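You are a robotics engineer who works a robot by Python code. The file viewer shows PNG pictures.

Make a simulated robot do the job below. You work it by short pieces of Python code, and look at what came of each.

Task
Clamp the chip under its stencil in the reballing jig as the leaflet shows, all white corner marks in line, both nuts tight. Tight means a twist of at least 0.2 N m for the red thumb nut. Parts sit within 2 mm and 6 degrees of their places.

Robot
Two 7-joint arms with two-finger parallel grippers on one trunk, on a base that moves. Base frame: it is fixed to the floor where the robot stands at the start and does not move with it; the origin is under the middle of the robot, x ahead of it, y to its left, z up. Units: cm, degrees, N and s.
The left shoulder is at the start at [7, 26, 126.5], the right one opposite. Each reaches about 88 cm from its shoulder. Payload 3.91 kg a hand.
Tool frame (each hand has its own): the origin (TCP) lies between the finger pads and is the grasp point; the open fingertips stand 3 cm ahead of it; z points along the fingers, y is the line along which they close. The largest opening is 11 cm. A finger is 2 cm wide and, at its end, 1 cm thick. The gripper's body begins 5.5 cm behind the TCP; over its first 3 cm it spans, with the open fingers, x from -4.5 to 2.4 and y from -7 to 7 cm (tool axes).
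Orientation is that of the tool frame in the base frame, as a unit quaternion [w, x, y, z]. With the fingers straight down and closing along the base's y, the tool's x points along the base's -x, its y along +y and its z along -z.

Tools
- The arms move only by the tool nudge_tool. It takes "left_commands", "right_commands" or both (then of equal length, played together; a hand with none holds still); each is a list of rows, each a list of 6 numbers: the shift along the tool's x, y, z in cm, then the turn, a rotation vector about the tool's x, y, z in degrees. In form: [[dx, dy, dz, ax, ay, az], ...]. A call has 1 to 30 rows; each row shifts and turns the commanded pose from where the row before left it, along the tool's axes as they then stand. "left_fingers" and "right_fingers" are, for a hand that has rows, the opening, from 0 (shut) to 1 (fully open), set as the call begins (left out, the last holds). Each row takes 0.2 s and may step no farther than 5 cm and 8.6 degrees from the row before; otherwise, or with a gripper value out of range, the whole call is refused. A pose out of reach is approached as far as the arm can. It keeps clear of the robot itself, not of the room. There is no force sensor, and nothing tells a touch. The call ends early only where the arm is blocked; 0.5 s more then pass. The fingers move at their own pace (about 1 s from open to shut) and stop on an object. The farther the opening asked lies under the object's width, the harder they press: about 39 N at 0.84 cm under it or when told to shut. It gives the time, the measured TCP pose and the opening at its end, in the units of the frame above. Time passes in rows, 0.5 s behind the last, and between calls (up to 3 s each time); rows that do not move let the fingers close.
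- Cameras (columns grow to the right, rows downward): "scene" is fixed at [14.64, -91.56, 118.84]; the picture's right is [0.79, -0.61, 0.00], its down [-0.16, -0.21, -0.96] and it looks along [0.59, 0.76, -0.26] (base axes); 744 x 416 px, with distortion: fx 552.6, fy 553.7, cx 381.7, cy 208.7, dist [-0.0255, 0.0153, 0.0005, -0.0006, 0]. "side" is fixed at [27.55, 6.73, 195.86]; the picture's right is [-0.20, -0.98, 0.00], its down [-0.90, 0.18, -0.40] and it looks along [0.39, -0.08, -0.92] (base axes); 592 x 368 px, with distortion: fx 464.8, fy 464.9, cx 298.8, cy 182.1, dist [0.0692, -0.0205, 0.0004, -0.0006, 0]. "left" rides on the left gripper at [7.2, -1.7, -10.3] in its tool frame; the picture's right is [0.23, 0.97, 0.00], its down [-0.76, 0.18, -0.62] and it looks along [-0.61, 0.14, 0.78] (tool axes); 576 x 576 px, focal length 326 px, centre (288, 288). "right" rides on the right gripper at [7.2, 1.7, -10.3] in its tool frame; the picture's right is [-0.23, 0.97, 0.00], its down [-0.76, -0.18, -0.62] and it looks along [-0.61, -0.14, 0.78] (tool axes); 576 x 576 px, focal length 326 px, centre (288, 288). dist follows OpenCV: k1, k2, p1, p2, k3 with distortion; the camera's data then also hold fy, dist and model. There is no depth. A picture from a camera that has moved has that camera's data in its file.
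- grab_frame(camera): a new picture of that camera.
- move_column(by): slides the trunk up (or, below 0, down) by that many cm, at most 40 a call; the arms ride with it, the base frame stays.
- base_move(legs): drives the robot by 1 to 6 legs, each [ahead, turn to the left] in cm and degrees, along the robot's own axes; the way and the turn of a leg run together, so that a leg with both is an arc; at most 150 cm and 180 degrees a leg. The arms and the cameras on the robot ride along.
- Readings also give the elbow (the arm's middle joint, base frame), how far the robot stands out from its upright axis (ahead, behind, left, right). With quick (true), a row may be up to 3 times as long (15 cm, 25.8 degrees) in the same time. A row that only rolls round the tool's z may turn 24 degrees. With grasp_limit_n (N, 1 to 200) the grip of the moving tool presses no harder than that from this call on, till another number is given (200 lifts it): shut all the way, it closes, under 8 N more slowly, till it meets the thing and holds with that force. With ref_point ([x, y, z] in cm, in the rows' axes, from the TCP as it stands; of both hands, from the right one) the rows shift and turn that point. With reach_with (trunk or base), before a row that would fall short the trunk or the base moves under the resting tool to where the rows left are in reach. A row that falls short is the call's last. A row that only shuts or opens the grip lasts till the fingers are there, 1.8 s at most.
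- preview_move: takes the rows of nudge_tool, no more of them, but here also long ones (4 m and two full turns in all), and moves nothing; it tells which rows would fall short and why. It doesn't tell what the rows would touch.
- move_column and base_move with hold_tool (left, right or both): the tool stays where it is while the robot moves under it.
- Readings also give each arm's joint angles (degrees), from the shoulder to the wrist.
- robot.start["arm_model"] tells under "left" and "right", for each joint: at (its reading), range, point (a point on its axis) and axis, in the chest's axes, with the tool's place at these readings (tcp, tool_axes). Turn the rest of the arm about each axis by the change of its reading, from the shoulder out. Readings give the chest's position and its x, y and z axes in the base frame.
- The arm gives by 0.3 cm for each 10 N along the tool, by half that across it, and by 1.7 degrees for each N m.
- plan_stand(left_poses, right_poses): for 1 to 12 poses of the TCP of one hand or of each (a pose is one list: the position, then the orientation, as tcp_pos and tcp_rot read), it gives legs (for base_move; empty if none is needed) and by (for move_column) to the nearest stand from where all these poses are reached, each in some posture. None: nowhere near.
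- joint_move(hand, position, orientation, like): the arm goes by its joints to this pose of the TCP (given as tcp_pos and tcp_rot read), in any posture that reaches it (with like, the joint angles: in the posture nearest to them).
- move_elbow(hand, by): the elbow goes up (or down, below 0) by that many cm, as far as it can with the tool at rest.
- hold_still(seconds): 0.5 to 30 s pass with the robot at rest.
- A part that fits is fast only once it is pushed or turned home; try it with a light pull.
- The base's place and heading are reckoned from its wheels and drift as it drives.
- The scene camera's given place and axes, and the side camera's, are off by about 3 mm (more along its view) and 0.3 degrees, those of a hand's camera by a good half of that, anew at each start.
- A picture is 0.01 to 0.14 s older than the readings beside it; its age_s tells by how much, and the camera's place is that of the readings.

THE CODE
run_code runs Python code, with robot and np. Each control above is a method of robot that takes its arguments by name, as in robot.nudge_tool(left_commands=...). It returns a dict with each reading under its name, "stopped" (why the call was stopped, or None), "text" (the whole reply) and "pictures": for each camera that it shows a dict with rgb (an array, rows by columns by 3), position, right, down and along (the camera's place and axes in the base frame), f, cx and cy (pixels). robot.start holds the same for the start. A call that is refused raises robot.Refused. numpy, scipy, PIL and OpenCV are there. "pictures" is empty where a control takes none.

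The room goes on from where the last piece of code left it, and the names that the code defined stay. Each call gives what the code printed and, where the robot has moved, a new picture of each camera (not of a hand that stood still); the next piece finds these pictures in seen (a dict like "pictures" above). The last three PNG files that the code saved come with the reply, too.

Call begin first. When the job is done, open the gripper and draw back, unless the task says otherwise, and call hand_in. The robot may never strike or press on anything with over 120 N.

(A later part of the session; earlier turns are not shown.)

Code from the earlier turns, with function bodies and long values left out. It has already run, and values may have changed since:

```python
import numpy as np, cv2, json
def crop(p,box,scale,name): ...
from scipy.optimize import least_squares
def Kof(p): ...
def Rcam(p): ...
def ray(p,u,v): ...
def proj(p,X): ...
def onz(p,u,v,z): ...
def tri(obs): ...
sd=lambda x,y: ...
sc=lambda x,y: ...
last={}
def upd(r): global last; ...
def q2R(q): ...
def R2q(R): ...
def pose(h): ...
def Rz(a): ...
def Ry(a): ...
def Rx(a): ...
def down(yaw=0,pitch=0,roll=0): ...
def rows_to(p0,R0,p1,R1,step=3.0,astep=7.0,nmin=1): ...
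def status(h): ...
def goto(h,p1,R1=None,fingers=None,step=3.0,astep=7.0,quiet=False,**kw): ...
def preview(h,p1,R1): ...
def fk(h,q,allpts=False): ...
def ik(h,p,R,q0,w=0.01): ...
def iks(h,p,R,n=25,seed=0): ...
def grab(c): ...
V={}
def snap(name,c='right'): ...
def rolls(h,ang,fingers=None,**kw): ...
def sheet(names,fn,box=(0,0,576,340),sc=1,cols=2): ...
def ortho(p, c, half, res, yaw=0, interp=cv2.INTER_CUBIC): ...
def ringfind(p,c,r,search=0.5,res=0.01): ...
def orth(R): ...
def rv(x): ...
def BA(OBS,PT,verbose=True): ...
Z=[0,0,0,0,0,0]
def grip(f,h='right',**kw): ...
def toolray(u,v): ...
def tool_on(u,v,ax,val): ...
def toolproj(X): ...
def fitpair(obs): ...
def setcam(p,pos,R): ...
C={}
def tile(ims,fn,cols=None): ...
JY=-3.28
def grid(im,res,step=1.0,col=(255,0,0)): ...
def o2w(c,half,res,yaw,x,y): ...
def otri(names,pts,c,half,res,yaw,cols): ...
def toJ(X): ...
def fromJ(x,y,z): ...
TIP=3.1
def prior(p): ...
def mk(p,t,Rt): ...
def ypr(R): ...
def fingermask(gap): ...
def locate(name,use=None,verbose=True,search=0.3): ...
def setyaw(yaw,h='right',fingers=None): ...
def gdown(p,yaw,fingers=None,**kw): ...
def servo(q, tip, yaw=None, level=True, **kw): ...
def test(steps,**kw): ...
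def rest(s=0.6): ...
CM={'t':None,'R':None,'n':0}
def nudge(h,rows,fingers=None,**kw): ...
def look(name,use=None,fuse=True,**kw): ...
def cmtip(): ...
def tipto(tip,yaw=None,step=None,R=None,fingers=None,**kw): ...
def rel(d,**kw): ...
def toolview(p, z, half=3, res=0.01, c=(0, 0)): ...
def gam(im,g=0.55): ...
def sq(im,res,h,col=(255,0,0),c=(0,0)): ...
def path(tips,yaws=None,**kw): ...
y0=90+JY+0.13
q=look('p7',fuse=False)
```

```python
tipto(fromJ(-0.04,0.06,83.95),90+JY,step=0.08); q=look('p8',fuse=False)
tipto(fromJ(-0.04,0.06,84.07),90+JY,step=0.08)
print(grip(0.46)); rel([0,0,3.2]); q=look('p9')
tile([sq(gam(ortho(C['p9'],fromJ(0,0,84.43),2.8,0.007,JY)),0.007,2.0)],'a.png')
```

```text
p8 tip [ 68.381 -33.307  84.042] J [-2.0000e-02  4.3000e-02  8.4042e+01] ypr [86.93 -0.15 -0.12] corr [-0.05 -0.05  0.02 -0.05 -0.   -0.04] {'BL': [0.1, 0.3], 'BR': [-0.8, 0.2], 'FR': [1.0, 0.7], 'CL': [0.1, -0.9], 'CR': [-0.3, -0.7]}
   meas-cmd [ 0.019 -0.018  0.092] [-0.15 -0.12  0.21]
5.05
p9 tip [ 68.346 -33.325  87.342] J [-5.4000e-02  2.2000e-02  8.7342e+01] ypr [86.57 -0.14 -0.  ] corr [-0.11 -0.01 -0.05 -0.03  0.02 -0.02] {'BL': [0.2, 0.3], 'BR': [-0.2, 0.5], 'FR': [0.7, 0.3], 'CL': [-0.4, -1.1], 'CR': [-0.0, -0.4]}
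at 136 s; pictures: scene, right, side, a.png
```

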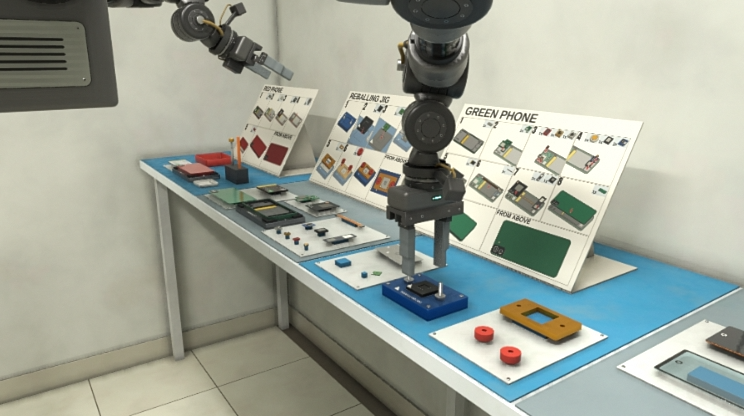

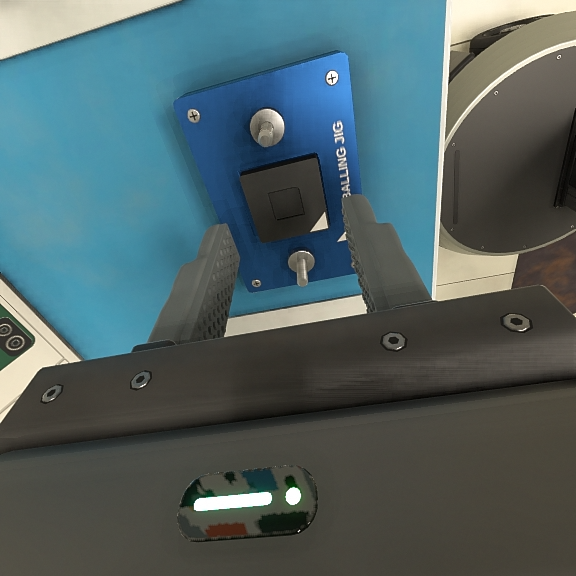

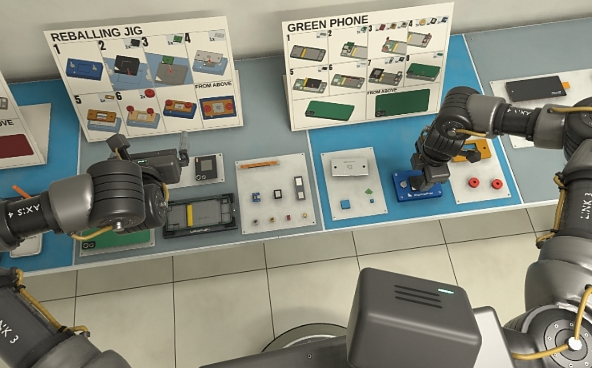

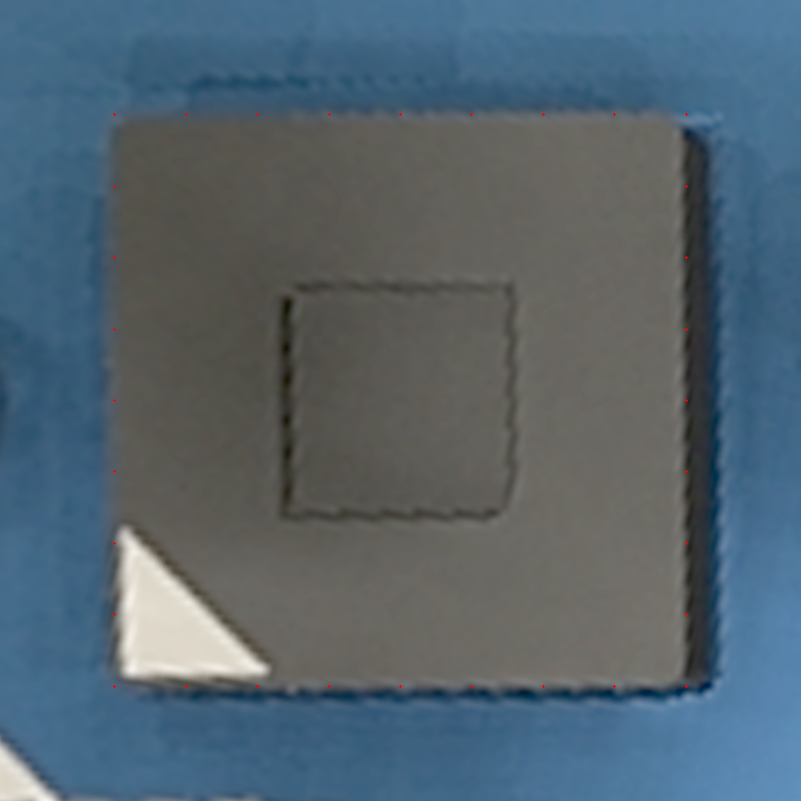

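```python
grip(0.75)
tipto(fromJ(1.5,0,87.6),0+JY); look('q0')
tipto(fromJ(-1.5,0,87.6),180+JY); look('q180')
tipto(fromJ(0,-1.5,87.6),270+JY); look('q270')
NQ=['q0','p9','q180','q270']
tile([sq(gam(ortho(C[n],fromJ(0,0,84.43),2.4,0.008,JY)),0.008,0.75) for n in NQ],'a.png',2)
```

```text
q0 tip [ 69.938 -33.527  87.624] J [ 1.548 -0.088 87.624] ypr [-3.1   0.17  0.28] corr [-0.08 -0.01 -0.01  0.06 -0.05 -0.01] {'BR': [0.2, 0.4], 'FL': [0.0, -0.1], 'FR': [-1.4, -0.4], 'TR1': [1.6, 0.5], 'CL': [-0.1, -0.6], 'CR': [0.5, -0.2], 'SR': [-0.1, 0.8]}
q180 tip [ 66.835 -33.205  87.609] J [-1.5690e+00  5.6000e-02  8.7609e+01] ypr [ 1.7678e+02  4.0000e-02 -3.0000e-02] corr [-0.07 -0.03 -0.05 -0.01  0.01 -0.02] {'BL': [-0.1, 0.9], 'BR': [0.8, 0.6], 'FL': [-0.5, -0.2], 'CL': [0.4, -0.6], 'CR': [-0.7, -0.9]}
q270 tip [ 68.331 -34.894  87.53 ] J [ 2.200e-02 -1.545e+00  8.753e+01] ypr [-93.08   0.1   -0.18] corr [-0.13 -0.04  0.    0.02  0.04  0.1 ] {'BL': [-0.2, 1.8], 'BR': [0.5, 0.3], 'FL': [-1.7, 0.4], 'FR': [0.9, 0.1], 'TR1': [-0.5, -0.5], 'CL': [0.3, -1.8], 'CR': [0.3, -0.6]}
at 147 s; pictures: scene, right, side, a.png
```

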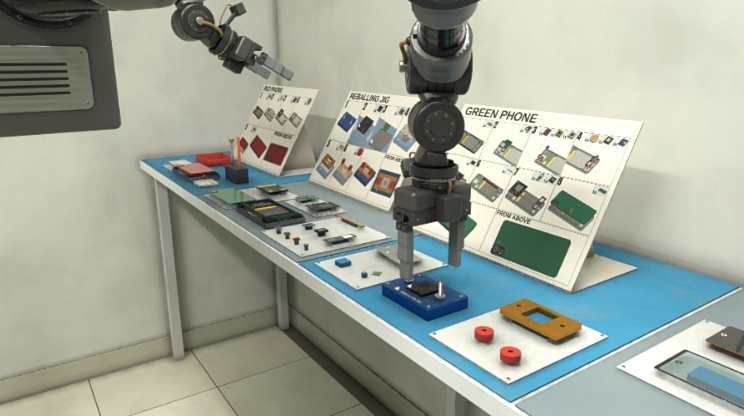

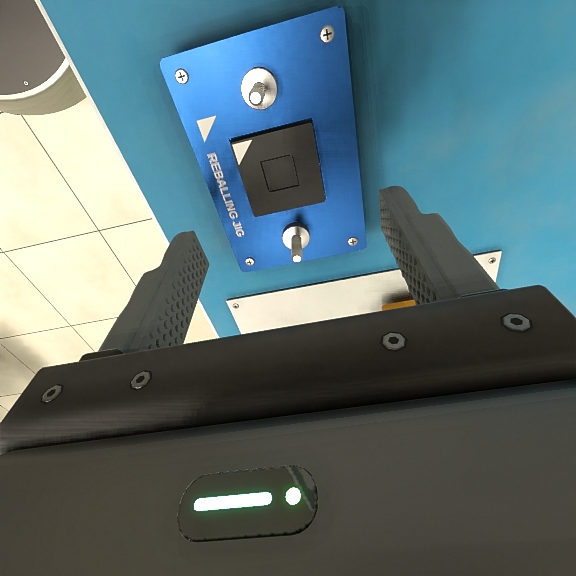

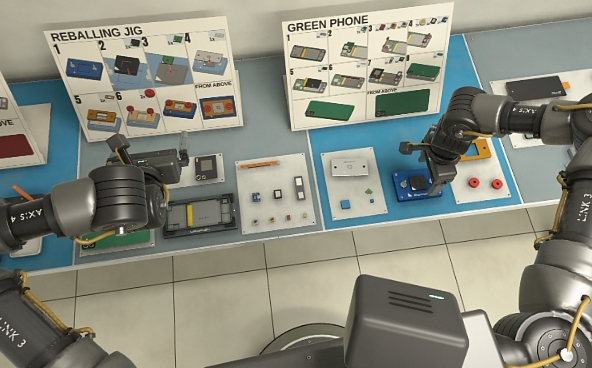

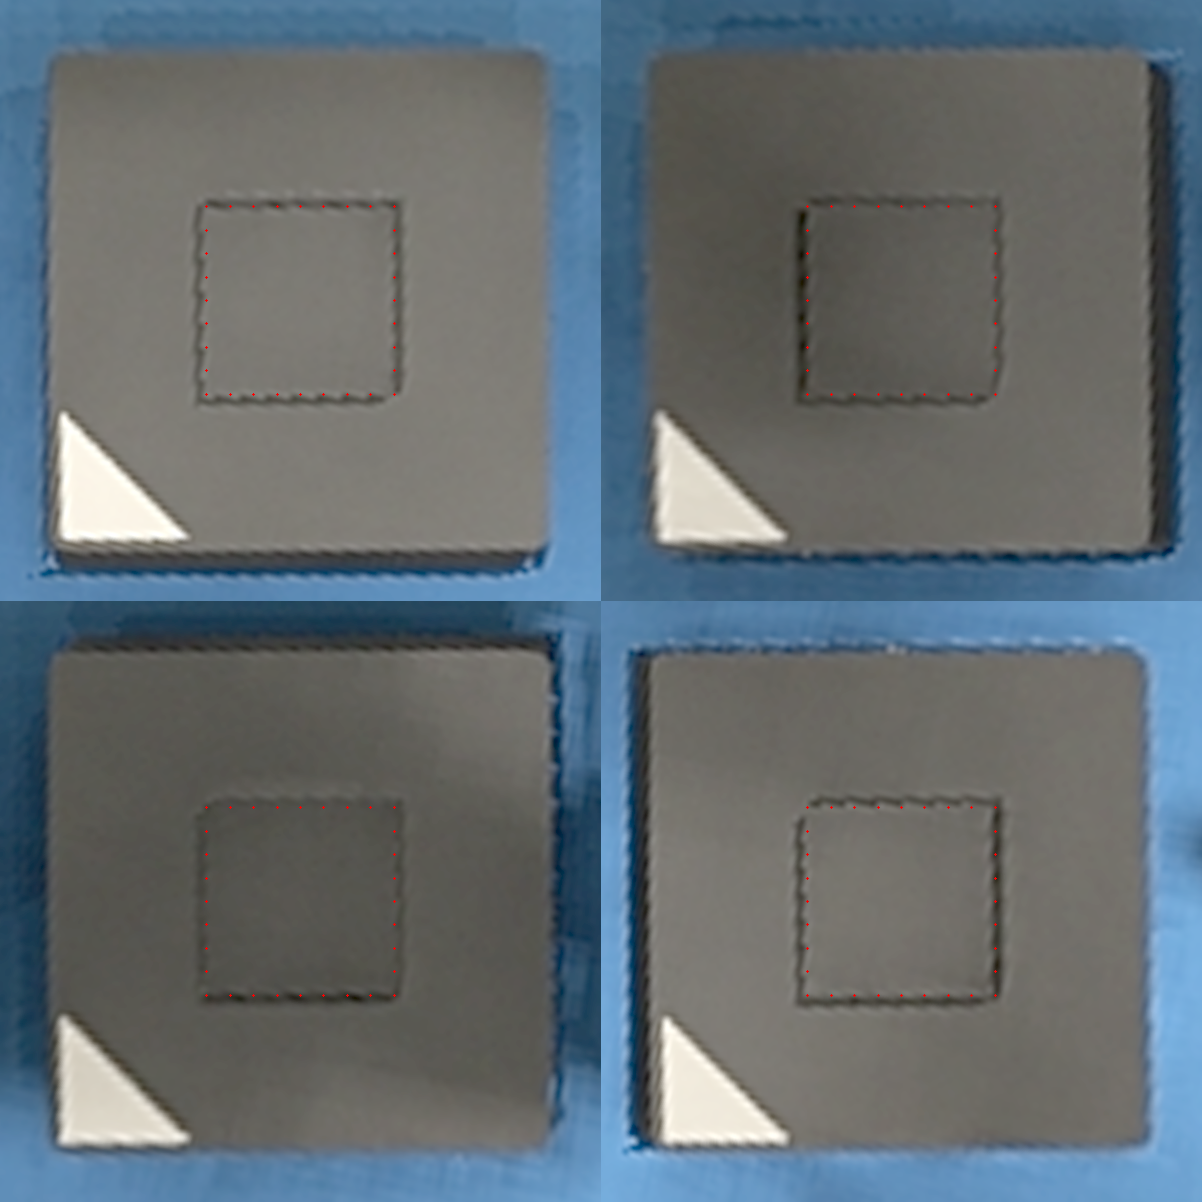

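```python
CH=np.array([69.02,-20.67,82.59]); CY=JY+38
setyaw(CY,fingers=0.24)
tipto([CH[0],CH[1],87.6],CY); tipto([CH[0],CH[1],84.0],CY); q=look('c1')
tipto([CH[0],CH[1],83.0],CY); q=look('c2')
tile([sq(ortho(C[n],CH,2.4,0.008,CY),0.008,0.75) for n in ('c1','c2')],'a.png',2)
```

```text
c1 tip [ 68.999 -20.624  84.025] J [-0.128 12.74  84.025] ypr [3.459e+01 4.000e-02 3.000e-02] corr [-0.01 -0.04 -0.    0.02 -0.01  0.02] {'BL': [-0.4, 0.3], 'FL': [-0.6, -0.2], 'TL1': [-0.2, 0.9], 'TL3': [0.3, -0.3], 'CL': [1.1, -0.4]}
c2 tip [ 69.06  -20.608  82.937] J [-6.8000e-02  1.2760e+01  8.2937e+01] ypr [3.459e+01 3.000e-02 4.000e-02] corr [ 0.04 -0.01 -0.01  0.01 -0.03  0.04] {'BL': [-0.2, 0.6], 'FL': [-0.3, -0.1], 'TL1': [-0.3, 0.9], 'TL3': [0.1, -0.4], 'CL': [0.6, -0.5]}
at 155 s; pictures: scene, right, side, a.png
```

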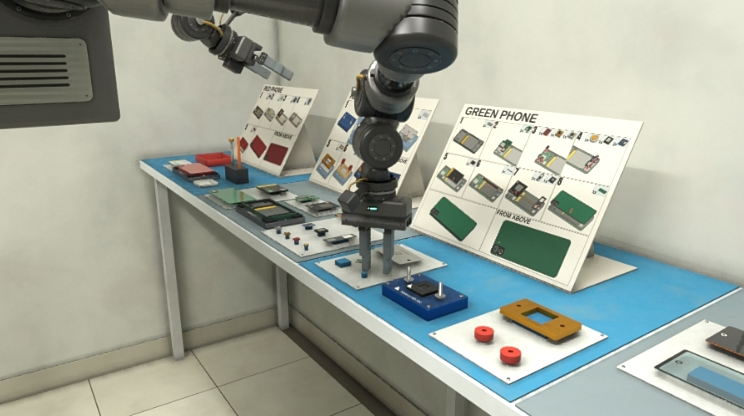

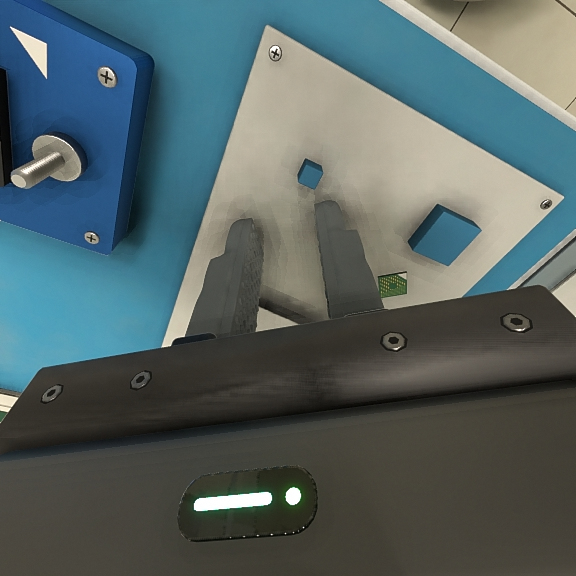

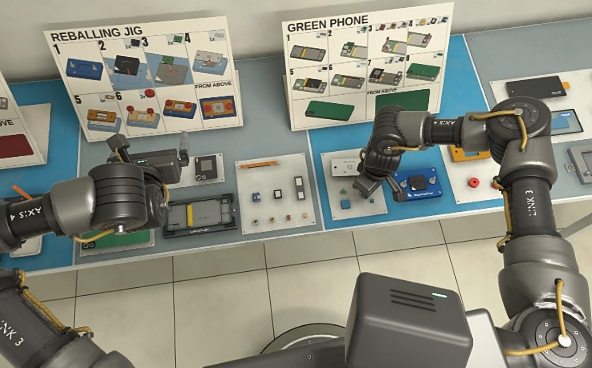

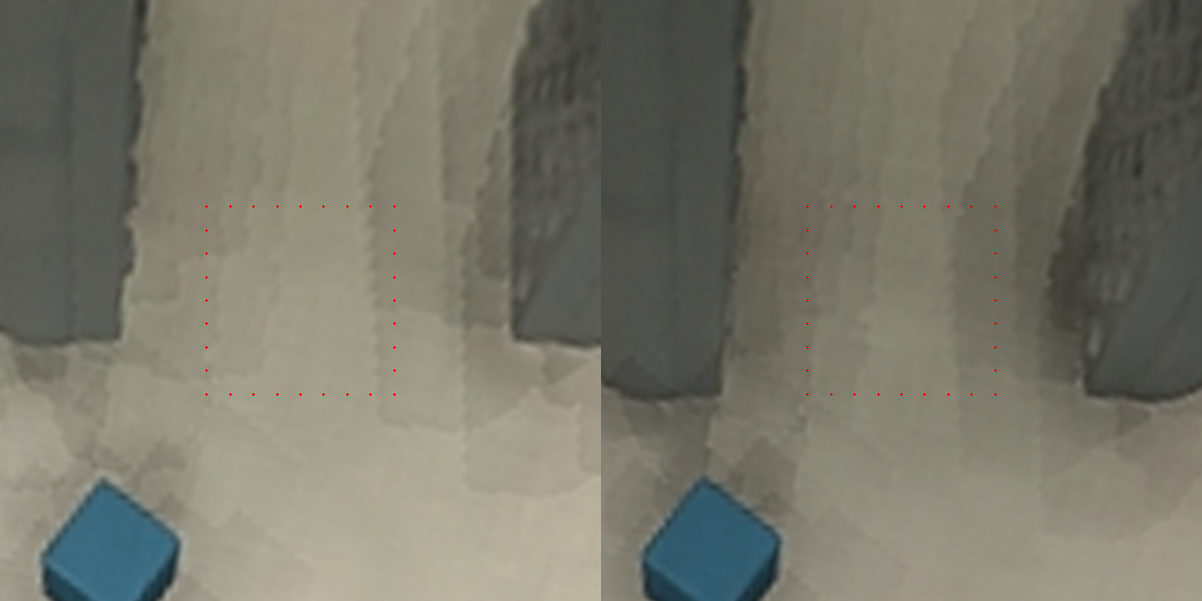

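```python
rel([0,0,4.6]); grip(0.75); tipto([71,-15,87.6],CY); q=look('c3')
tile([V['c1']['rgb'][:340],V['c3']['rgb'][:340]],'b.png')
tile([grid(ortho(C['c3'],[70,-16,82.59],(6,7),0.015,0),0.015)],'a.png')
```

```text
c3 tip [ 70.994 -14.974  87.701] J [ 1.541 18.495 87.701] ypr [3.496e+01 1.300e-01 1.000e-02] corr [-0.06  0.04  0.03  0.03  0.03 -0.02] {'TL3': [0.7, -0.1], 'SL': [-0.1, -0.0], 'SR': [-0.0, 0.0]}
at 158 s; pictures: scene, right, side, b.png, a.png
```

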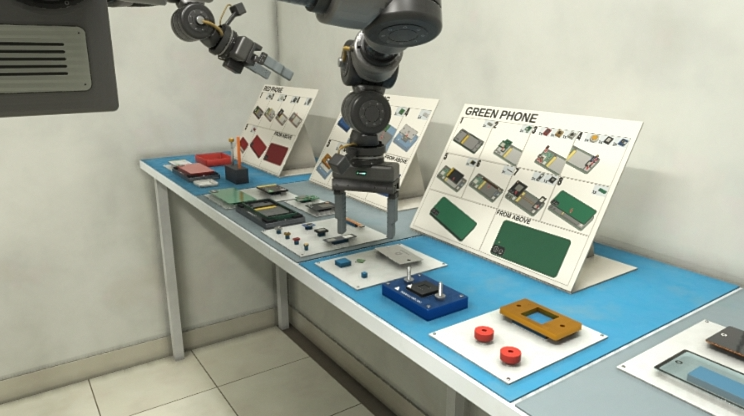

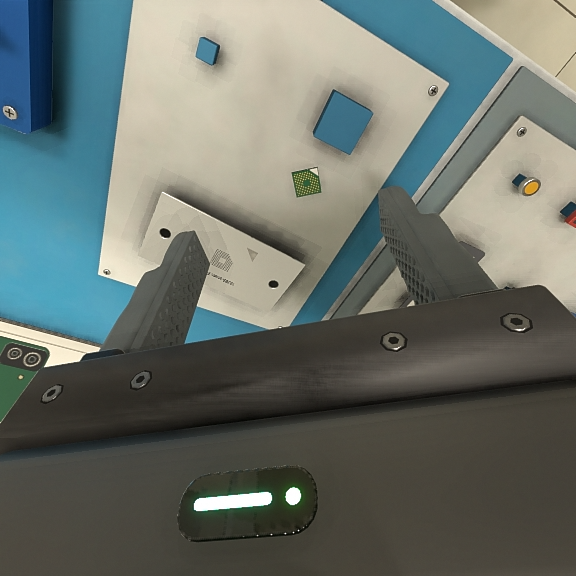

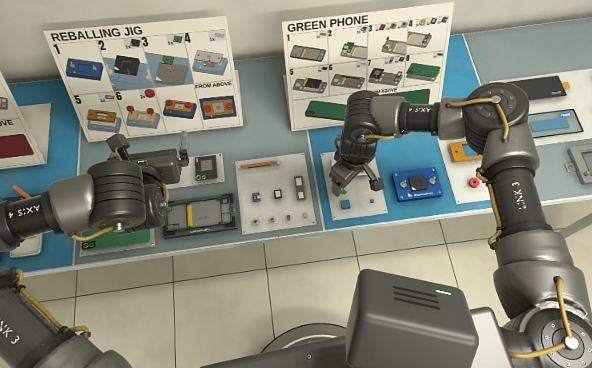

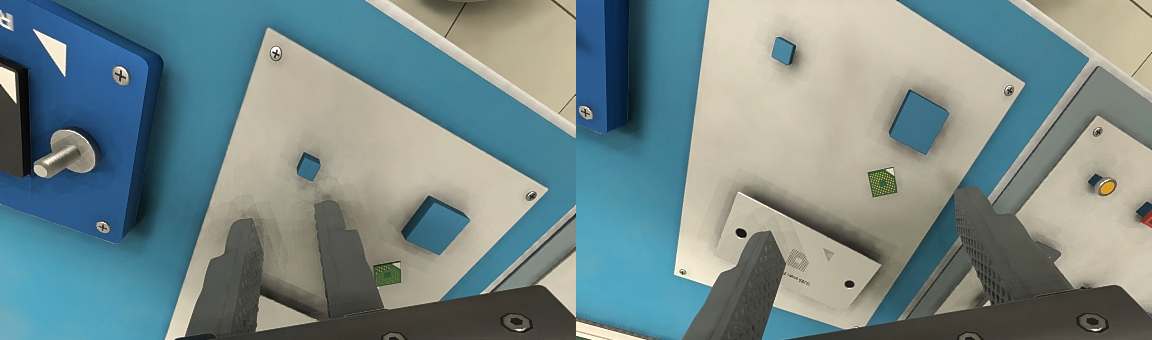

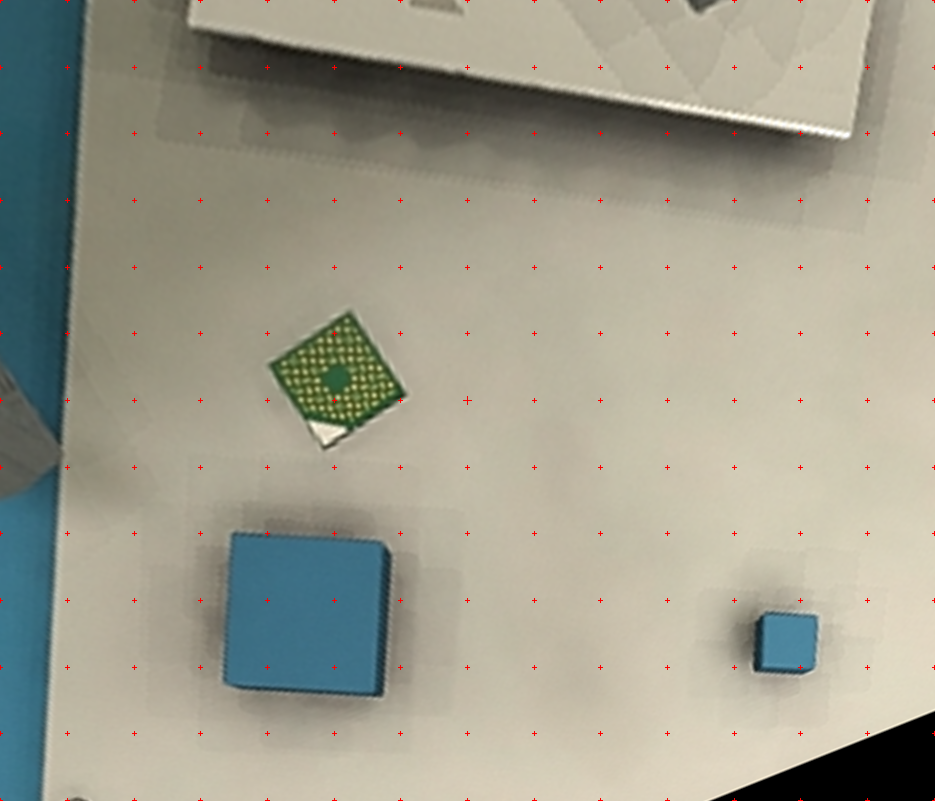

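```python
def fitrect(p,c,yaw,hx,hy,z=None,w=0.18,res=0.006,sides='fblr',sign=0,frac=0.75):
    # edge fit in the top view; returns centre, yaw, half sizes
    for it in range(2):
        half=(hx+0.5,hy+0.5); im=ortho(p,c,half,res,yaw).astype(np.float32); H,W=im.shape[:2]; cy,cx=(H-1)//2,(W-1)//2
        im=cv2.GaussianBlur(im,(0,0),2); E=[]
        for sd_ in sides:
            L=hy if sd_ in'fb' else hx; h=hx if sd_ in 'fb' else hy
            for t in np.linspace(-frac*L,frac*L,13):
                s_=np.arange(h-w,h+w,res); sg={'b':1,'f':-1,'l':1,'r':-1}[sd_]
                prof=0
                for dt in(-0.04,0,0.04):
                    x,y=(sg*s_,0*s_+t+dt) if sd_ in'fb' else (0*s_+t+dt,sg*s_)
                    prof=prof+cv2.remap(im,(cx-y/res).astype(np.float32)[None],(cy-x/res).astype(np.float32)[None],cv2.INTER_LINEAR)[0]
                g=np.gradient(prof,axis=0); g=np.linalg.norm(g,axis=1) if sign==0 else sign*g.sum(1)
                E.append((sd_,t,s_[np.argmax(g)]))
        def f(x):
            r=[]
            for sd_,t,e in E:
                a=np.radians(x[2])
                r.append({'b':e-(x[3]+x[0]-a*t),'f':e-(x[3]-x[0]+a*t),'l':e-(x[4]+x[1]+a*t),'r':e-(x[4]-x[1]-a*t)}[sd_])
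            return np.r_[r,0.02*(x[3]-hx),0.02*(x[4]-hy),0.001*x[:2]]
        r=least_squares(f,[0,0,0,hx,hy],loss='soft_l1',f_scale=0.015)
        c=np.array(c)+Rz(yaw)@[r.x[0],r.x[1],0]; yaw=yaw+r.x[2]
    return c,yaw,r.x[3:].round(3),round(float(np.median(abs(r.fun))),3)
c,y,h,e=fitrect(C['c3'],[70.3,-14.06,82.59],33,0.75,0.75,sign=1); print(c,y,h,e)
CH,CY=c,y
grip(0.2); tipto([CH[0],CH[1],84.2],CY); q=look('c4'); print(fitrect(q,CH,CY,0.75,0.75,sign=1))
tile([sq(ortho(C[n],CH,2.8,0.009,CY),0.009,0.75) for n in ('c3','c4')],'a.png',2)
```

```text
[ 70.30060574 -14.05226351  82.59      ] 34.23267527693992 [0.768 0.745] 0.006
c4 tip [ 70.236 -14.076  84.175] J [ 0.732 19.348 84.175] ypr [34.47 -0.12  0.15] corr [-0.03  0.   -0.05  0.01  0.01  0.03] {'TL2': [0.3, 0.3], 'TL3': [-0.2, -0.1], 'SR': [0.0, -0.2]}
(array([ 70.29252174, -14.03387644,  82.59      ]), np.float64(33.93931044131598), array([0.774, 0.748]), 0.001)
at 164 s; pictures: scene, right, side, a.png
```

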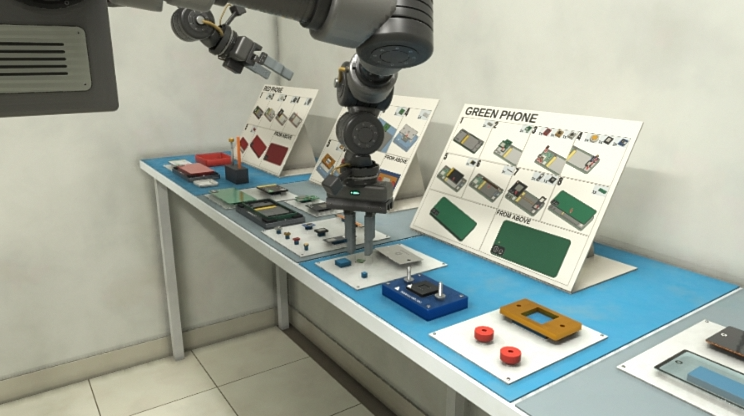

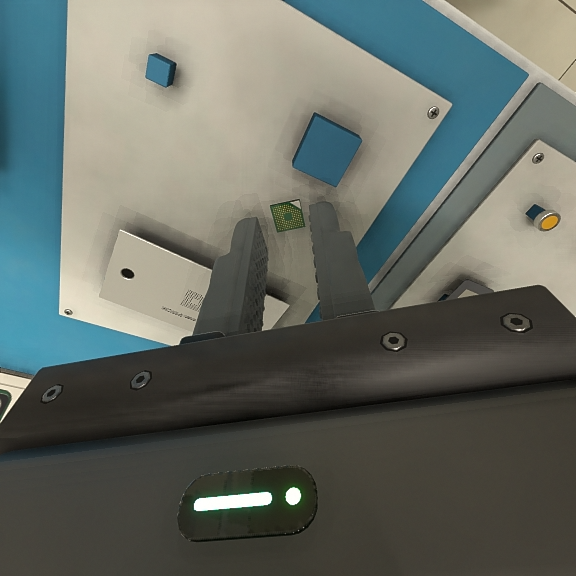

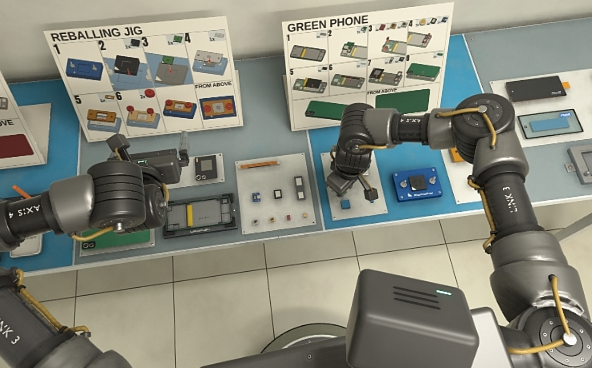

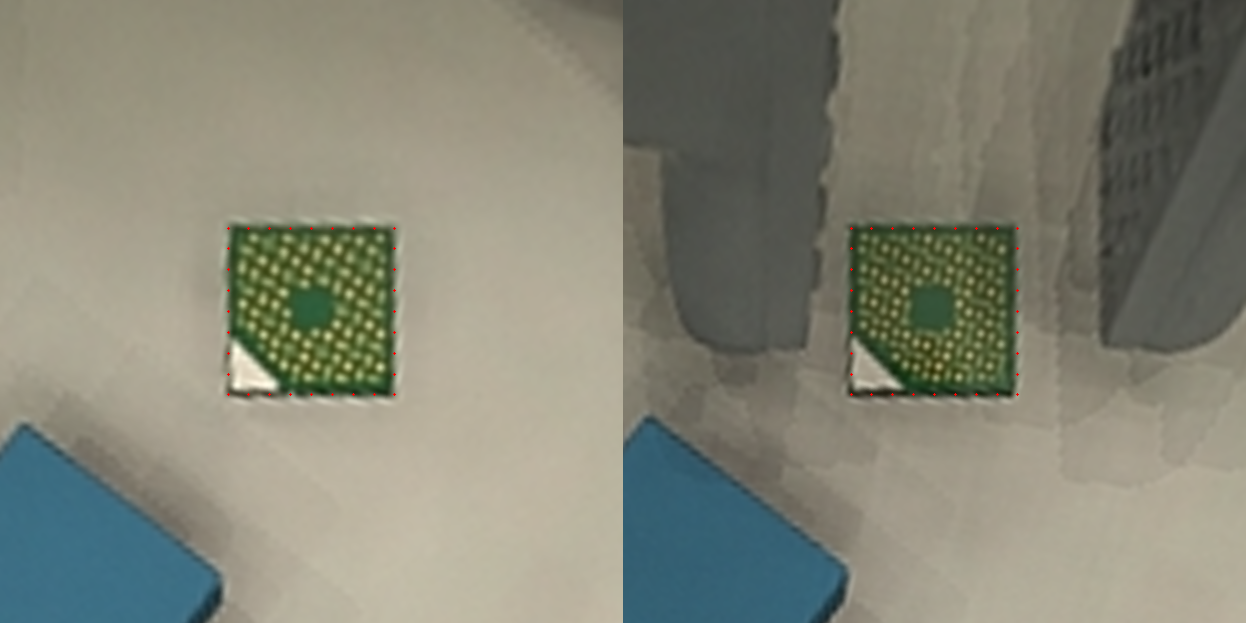

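```python
CH=np.array([70.31,-14.02,82.59]); CY=34.1
tipto([CH[0],CH[1],82.9],CY); q=look('c5')
tipto([CH[0],CH[1],82.65],CY); q=look('c6')
for z in (82.5,82.4,82.3):
    tipto([CH[0],CH[1],z],CY); q=look('c7',fuse=False)
print(fitrect(q,CH,CY,0.75,0.75,sign=1))
tile([sq(ortho(C[n],CH,2.8,0.009,CY),0.009,0.75) for n in ('c6','c7')],'a.png',2)
```

```text
c5 tip [ 70.289 -13.962  82.869] J [ 0.779 19.465 82.869] ypr [33.98 -0.13  0.1 ] corr [-0.04  0.04 -0.01  0.02  0.02  0.02] {'TL2': [0.5, 0.3], 'TL3': [0.2, -0.0], 'SR': [-0.1, -0.2]}
c6 tip [ 70.382 -14.01   82.638] J [ 0.874 19.423 82.638] ypr [33.96 -0.15  0.14] corr [-0.06  0.05 -0.01  0.01  0.01  0.05] {'TL2': [0.3, 0.5], 'TL3': [0.1, -0.2], 'SR': [0.0, -0.2]}
c7 tip [ 70.338 -14.089  82.539] J [ 0.835 19.34  82.539] ypr [ 3.395e+01  2.000e-02 -3.100e-01] corr [0.   0.04 0.03 0.03 0.03 0.03] {'TL2': [0.8, -0.5], 'TL3': [0.2, -0.1], 'SR': [-0.4, 0.4]}
   meas-cmd [ 0.028 -0.069  0.039] [-0.24 -0.19 -0.15]
c7 tip [ 70.338 -14.084  82.538] J [ 0.835 19.346 82.538] ypr [33.97  0.05 -0.27] corr [ 0.    0.04  0.03 -0.   -0.01  0.05] {'TL2': [0.3, 0.3], 'TL3': [0.1, -0.1], 'SR': [-0.0, 0.1]}
   meas-cmd [ 0.028 -0.064  0.138] [-0.19 -0.19 -0.13]
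c7 tip [ 70.34  -14.09   82.535] J [ 0.837 19.34  82.535] ypr [33.98  0.05 -0.15] corr [0.   0.04 0.02 0.02 0.02 0.05] {'TL2': [0.9, -0.4], 'TL3': [0.2, -0.1], 'SR': [-0.3, 0.3]}
   meas-cmd [ 0.03  -0.07   0.235] [-0.1  -0.13 -0.12]
(array([ 70.28958427, -14.05130451,  82.59      ]), np.float64(34.081992955376485), array([0.775, 0.74 ]), 0.004)
at 170 s; pictures: scene, right, side, a.png
```

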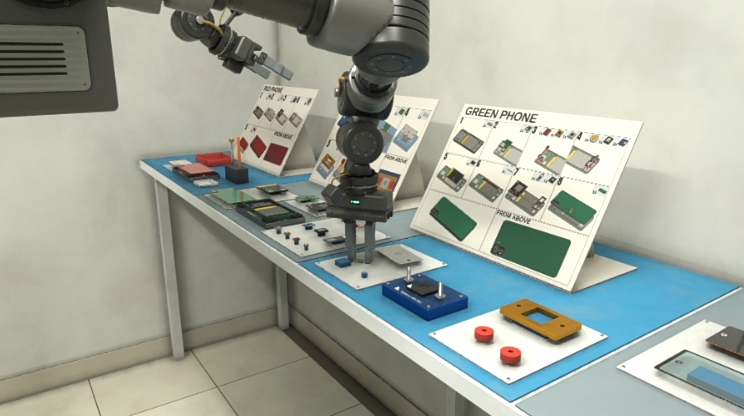

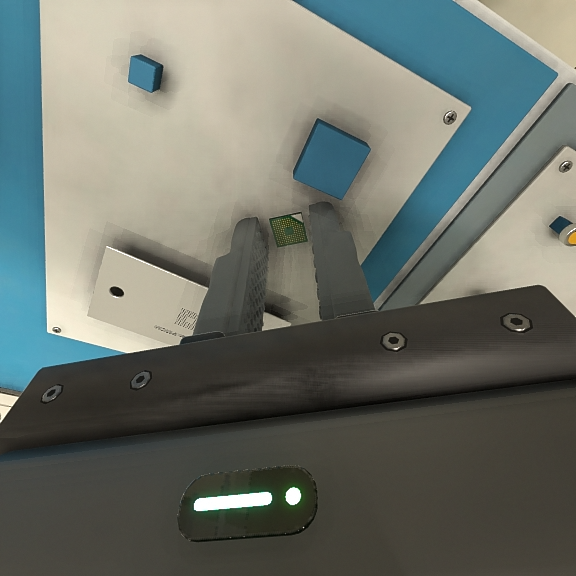

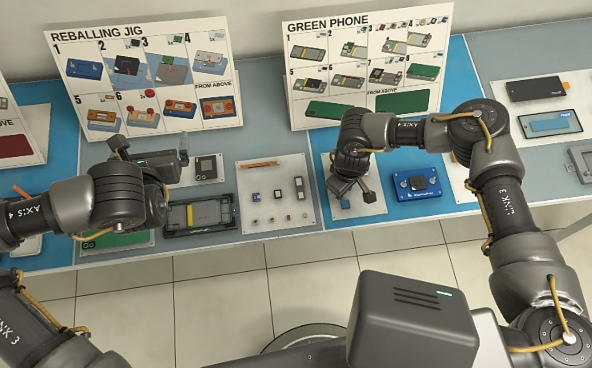

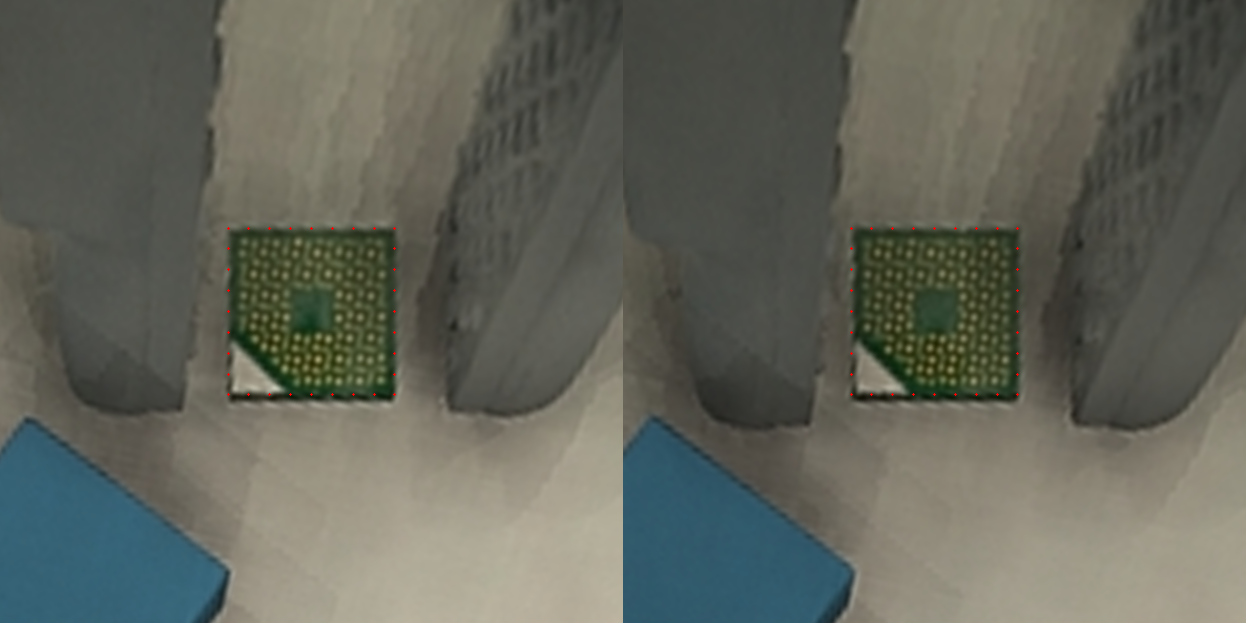

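```python
tipto([CH[0]-0.02,CH[1]+0.03,82.57],CY,step=0.1); q=look('c8',fuse=False)
if q['tip'][2]>82.585:
    rel([0,0,82.56-q['tip'][2]]); q=look('c8',fuse=False)
print(grip(0,grasp_limit_n=6)); nudge('right',[Z]*3); q=look('c9',fuse=False); print(last['right_finger_gap'])
tile([sq(ortho(C[n],CH,2.0,0.007,CY),0.007,0.75) for n in ('c8','c9')],'a.png',2)
```

```text
c8 tip [ 70.301 -14.038  82.627] J [ 0.795 19.39  82.627] ypr [ 3.399e+01 -2.000e-02 -2.800e-01] corr [-0.14  0.02  0.05  0.02  0.04  0.01] {'TL2': [0.6, -0.4], 'TL3': [0.6, -0.3], 'SR': [-0.4, 0.2]}
   meas-cmd [ 0.011 -0.048  0.057] [-0.25 -0.15 -0.11]
c8 tip [ 70.305 -14.034  82.536] J [ 0.799 19.394 82.536] ypr [ 3.397e+01 -1.000e-02 -3.400e-01] corr [0.   0.09 0.04 0.03 0.03 0.05] {'TL2': [0.9, -0.4], 'TL3': [0.3, -0.1], 'SR': [-0.3, 0.4]}
   meas-cmd [ 0.015 -0.044  0.033] [-0.29 -0.18 -0.13]
1.46
c9 tip [ 70.33  -14.007  82.525] J [ 0.822 19.423 82.525] ypr [33.98 -0.04 -0.32] corr [0.01 0.09 0.03 0.03 0.03 0.04] {'TL2': [0.8, -0.5], 'TL3': [0.3, -0.1], 'SR': [-0.3, 0.4]}
   meas-cmd [ 0.04  -0.017  0.022] [-0.28 -0.15 -0.12]
1.46
at 175 s; pictures: scene, right, side, a.png
```

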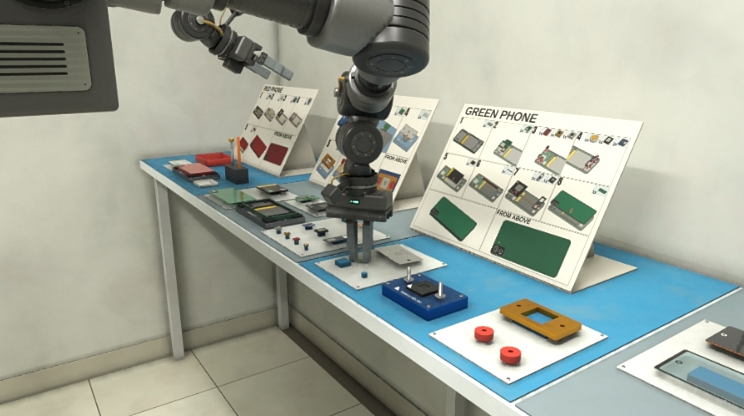

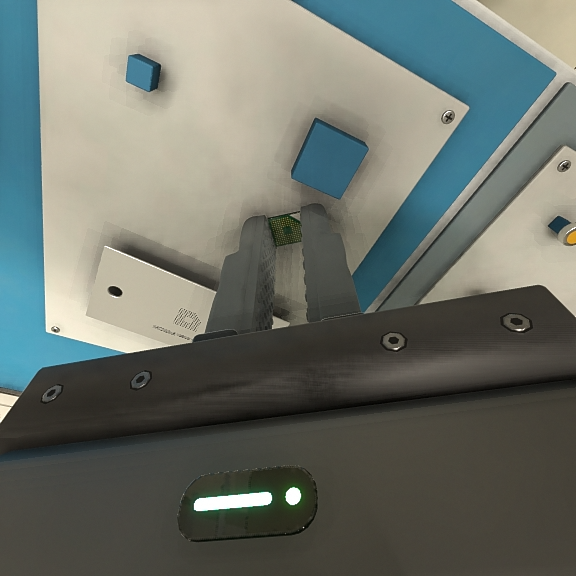

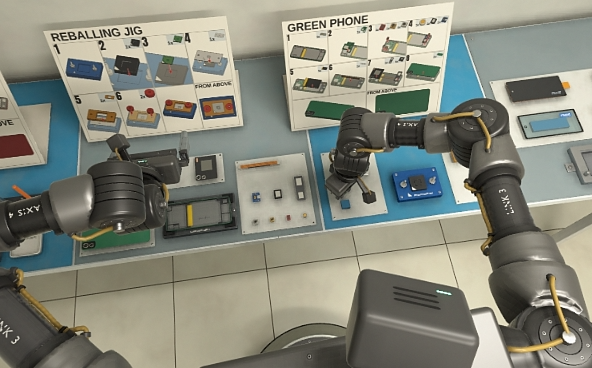

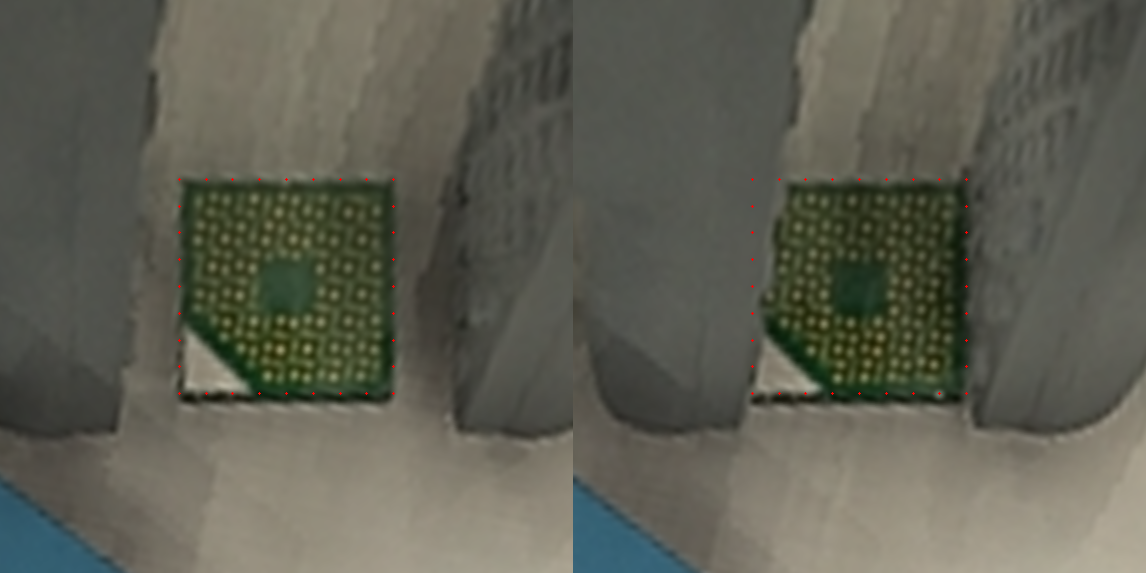

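```python
rel([0,0,0.5],step=0.2); rel([0,0,1.0]); q=look('c10'); print(last['right_finger_gap'])
tile([sq(toolview(V[n],TIP-0.07,1.6,0.006),0.006,0.75) for n in ('c9','c10')],'a.png',2)
```

```text
c10 tip [ 70.22  -14.048  84.073] J [ 0.715 19.375 84.073] ypr [33.99  0.04 -0.31] corr [-0.09 -0.01  0.01  0.02  0.04 -0.01] {'TL2': [0.6, -0.0], 'TL3': [0.4, -0.1], 'SR': [-0.4, -0.1]}
1.46
at 177 s; pictures: scene, right, side, a.png
```

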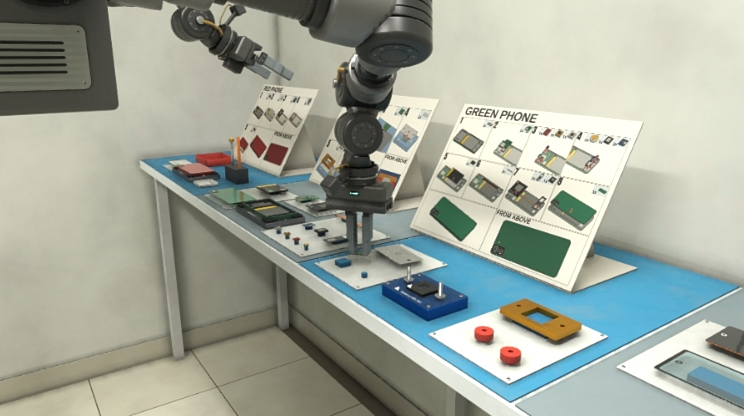

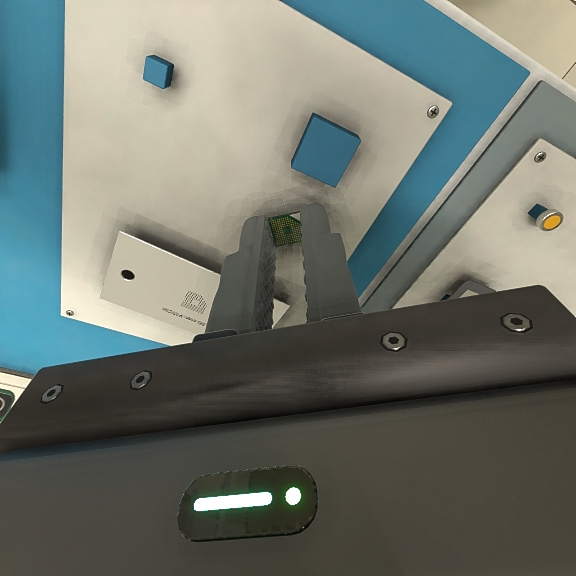

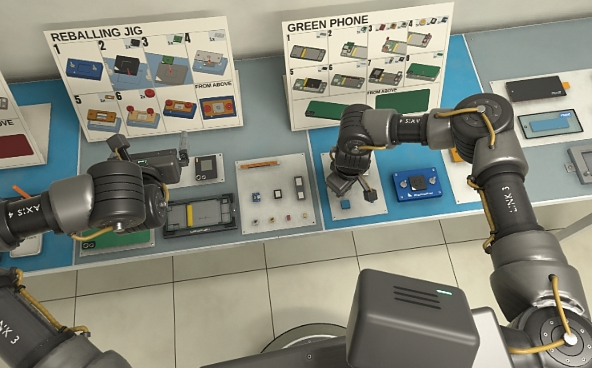

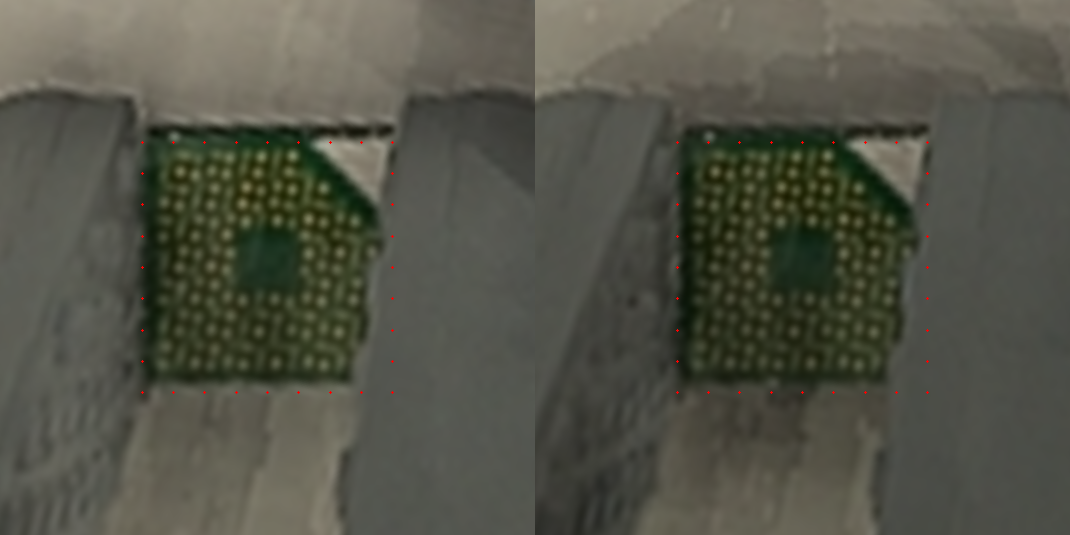

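```python
rel([0,0,3.5]); 
t1=fromJ(0.04,0.01,87.6)-down(JY)@[0,0,TIP]
nudge('right',rows_to(CM['t'],CM['R'],t1,down(JY),1.5,4)); q=look('k0')
tipto(fromJ(0.04,0.01,85.3),JY); q=look('k1')
tipto(fromJ(0.04,0.01,84.8),JY); q=look('k2')
tile([sq(toolview(V['k2'],TIP-0.07,1.6,0.006),0.006,0.75),sq(gam(ortho(q,fromJ(0,0,84.43),1.6,0.006,JY)),0.006,0.75)],'a.png',2)
```

```text
k0 tip [ 68.497 -33.387  87.473] J [ 1.0200e-01 -3.1000e-02  8.7473e+01] ypr [-3.2   0.17 -0.05] corr [-0.08 -0.05 -0.03  0.04 -0.02 -0.05] {'BL': [0.0, -0.0], 'FL': [-0.0, 0.0], 'FR': [-0.4, 0.3], 'TR1': [0.6, -0.1], 'CL': [-0.1, -0.5], 'CR': [-0.1, -0.4], 'SR': [-0.0, 0.6]}
k1 tip [ 68.368 -33.341  85.314] J [-3.0000e-02  8.0000e-03  8.5314e+01] ypr [-3.17  0.2  -0.05] corr [-0.08 -0.06 -0.    0.   -0.02 -0.  ] {'BL': [0.5, 0.2], 'FL': [0.1, -0.1], 'FR': [-1.0, 0.0], 'TR1': [1.0, 0.2], 'CL': [-0.1, -0.7], 'SR': [-0.3, 0.4]}
k2 tip [ 68.399 -33.35   84.79 ] J [1.000e-03 1.000e-03 8.479e+01] ypr [-3.11  0.14 -0.05] corr [-0.05 -0.07 -0.01  0.01 -0.01  0.06] {'BL': [0.6, 0.3], 'FL': [0.1, 0.2], 'FR': [-0.7, 0.4], 'TR1': [0.8, -0.2], 'CL': [-0.7, -0.9]}
at 185 s; pictures: scene, right, side, a.png
```

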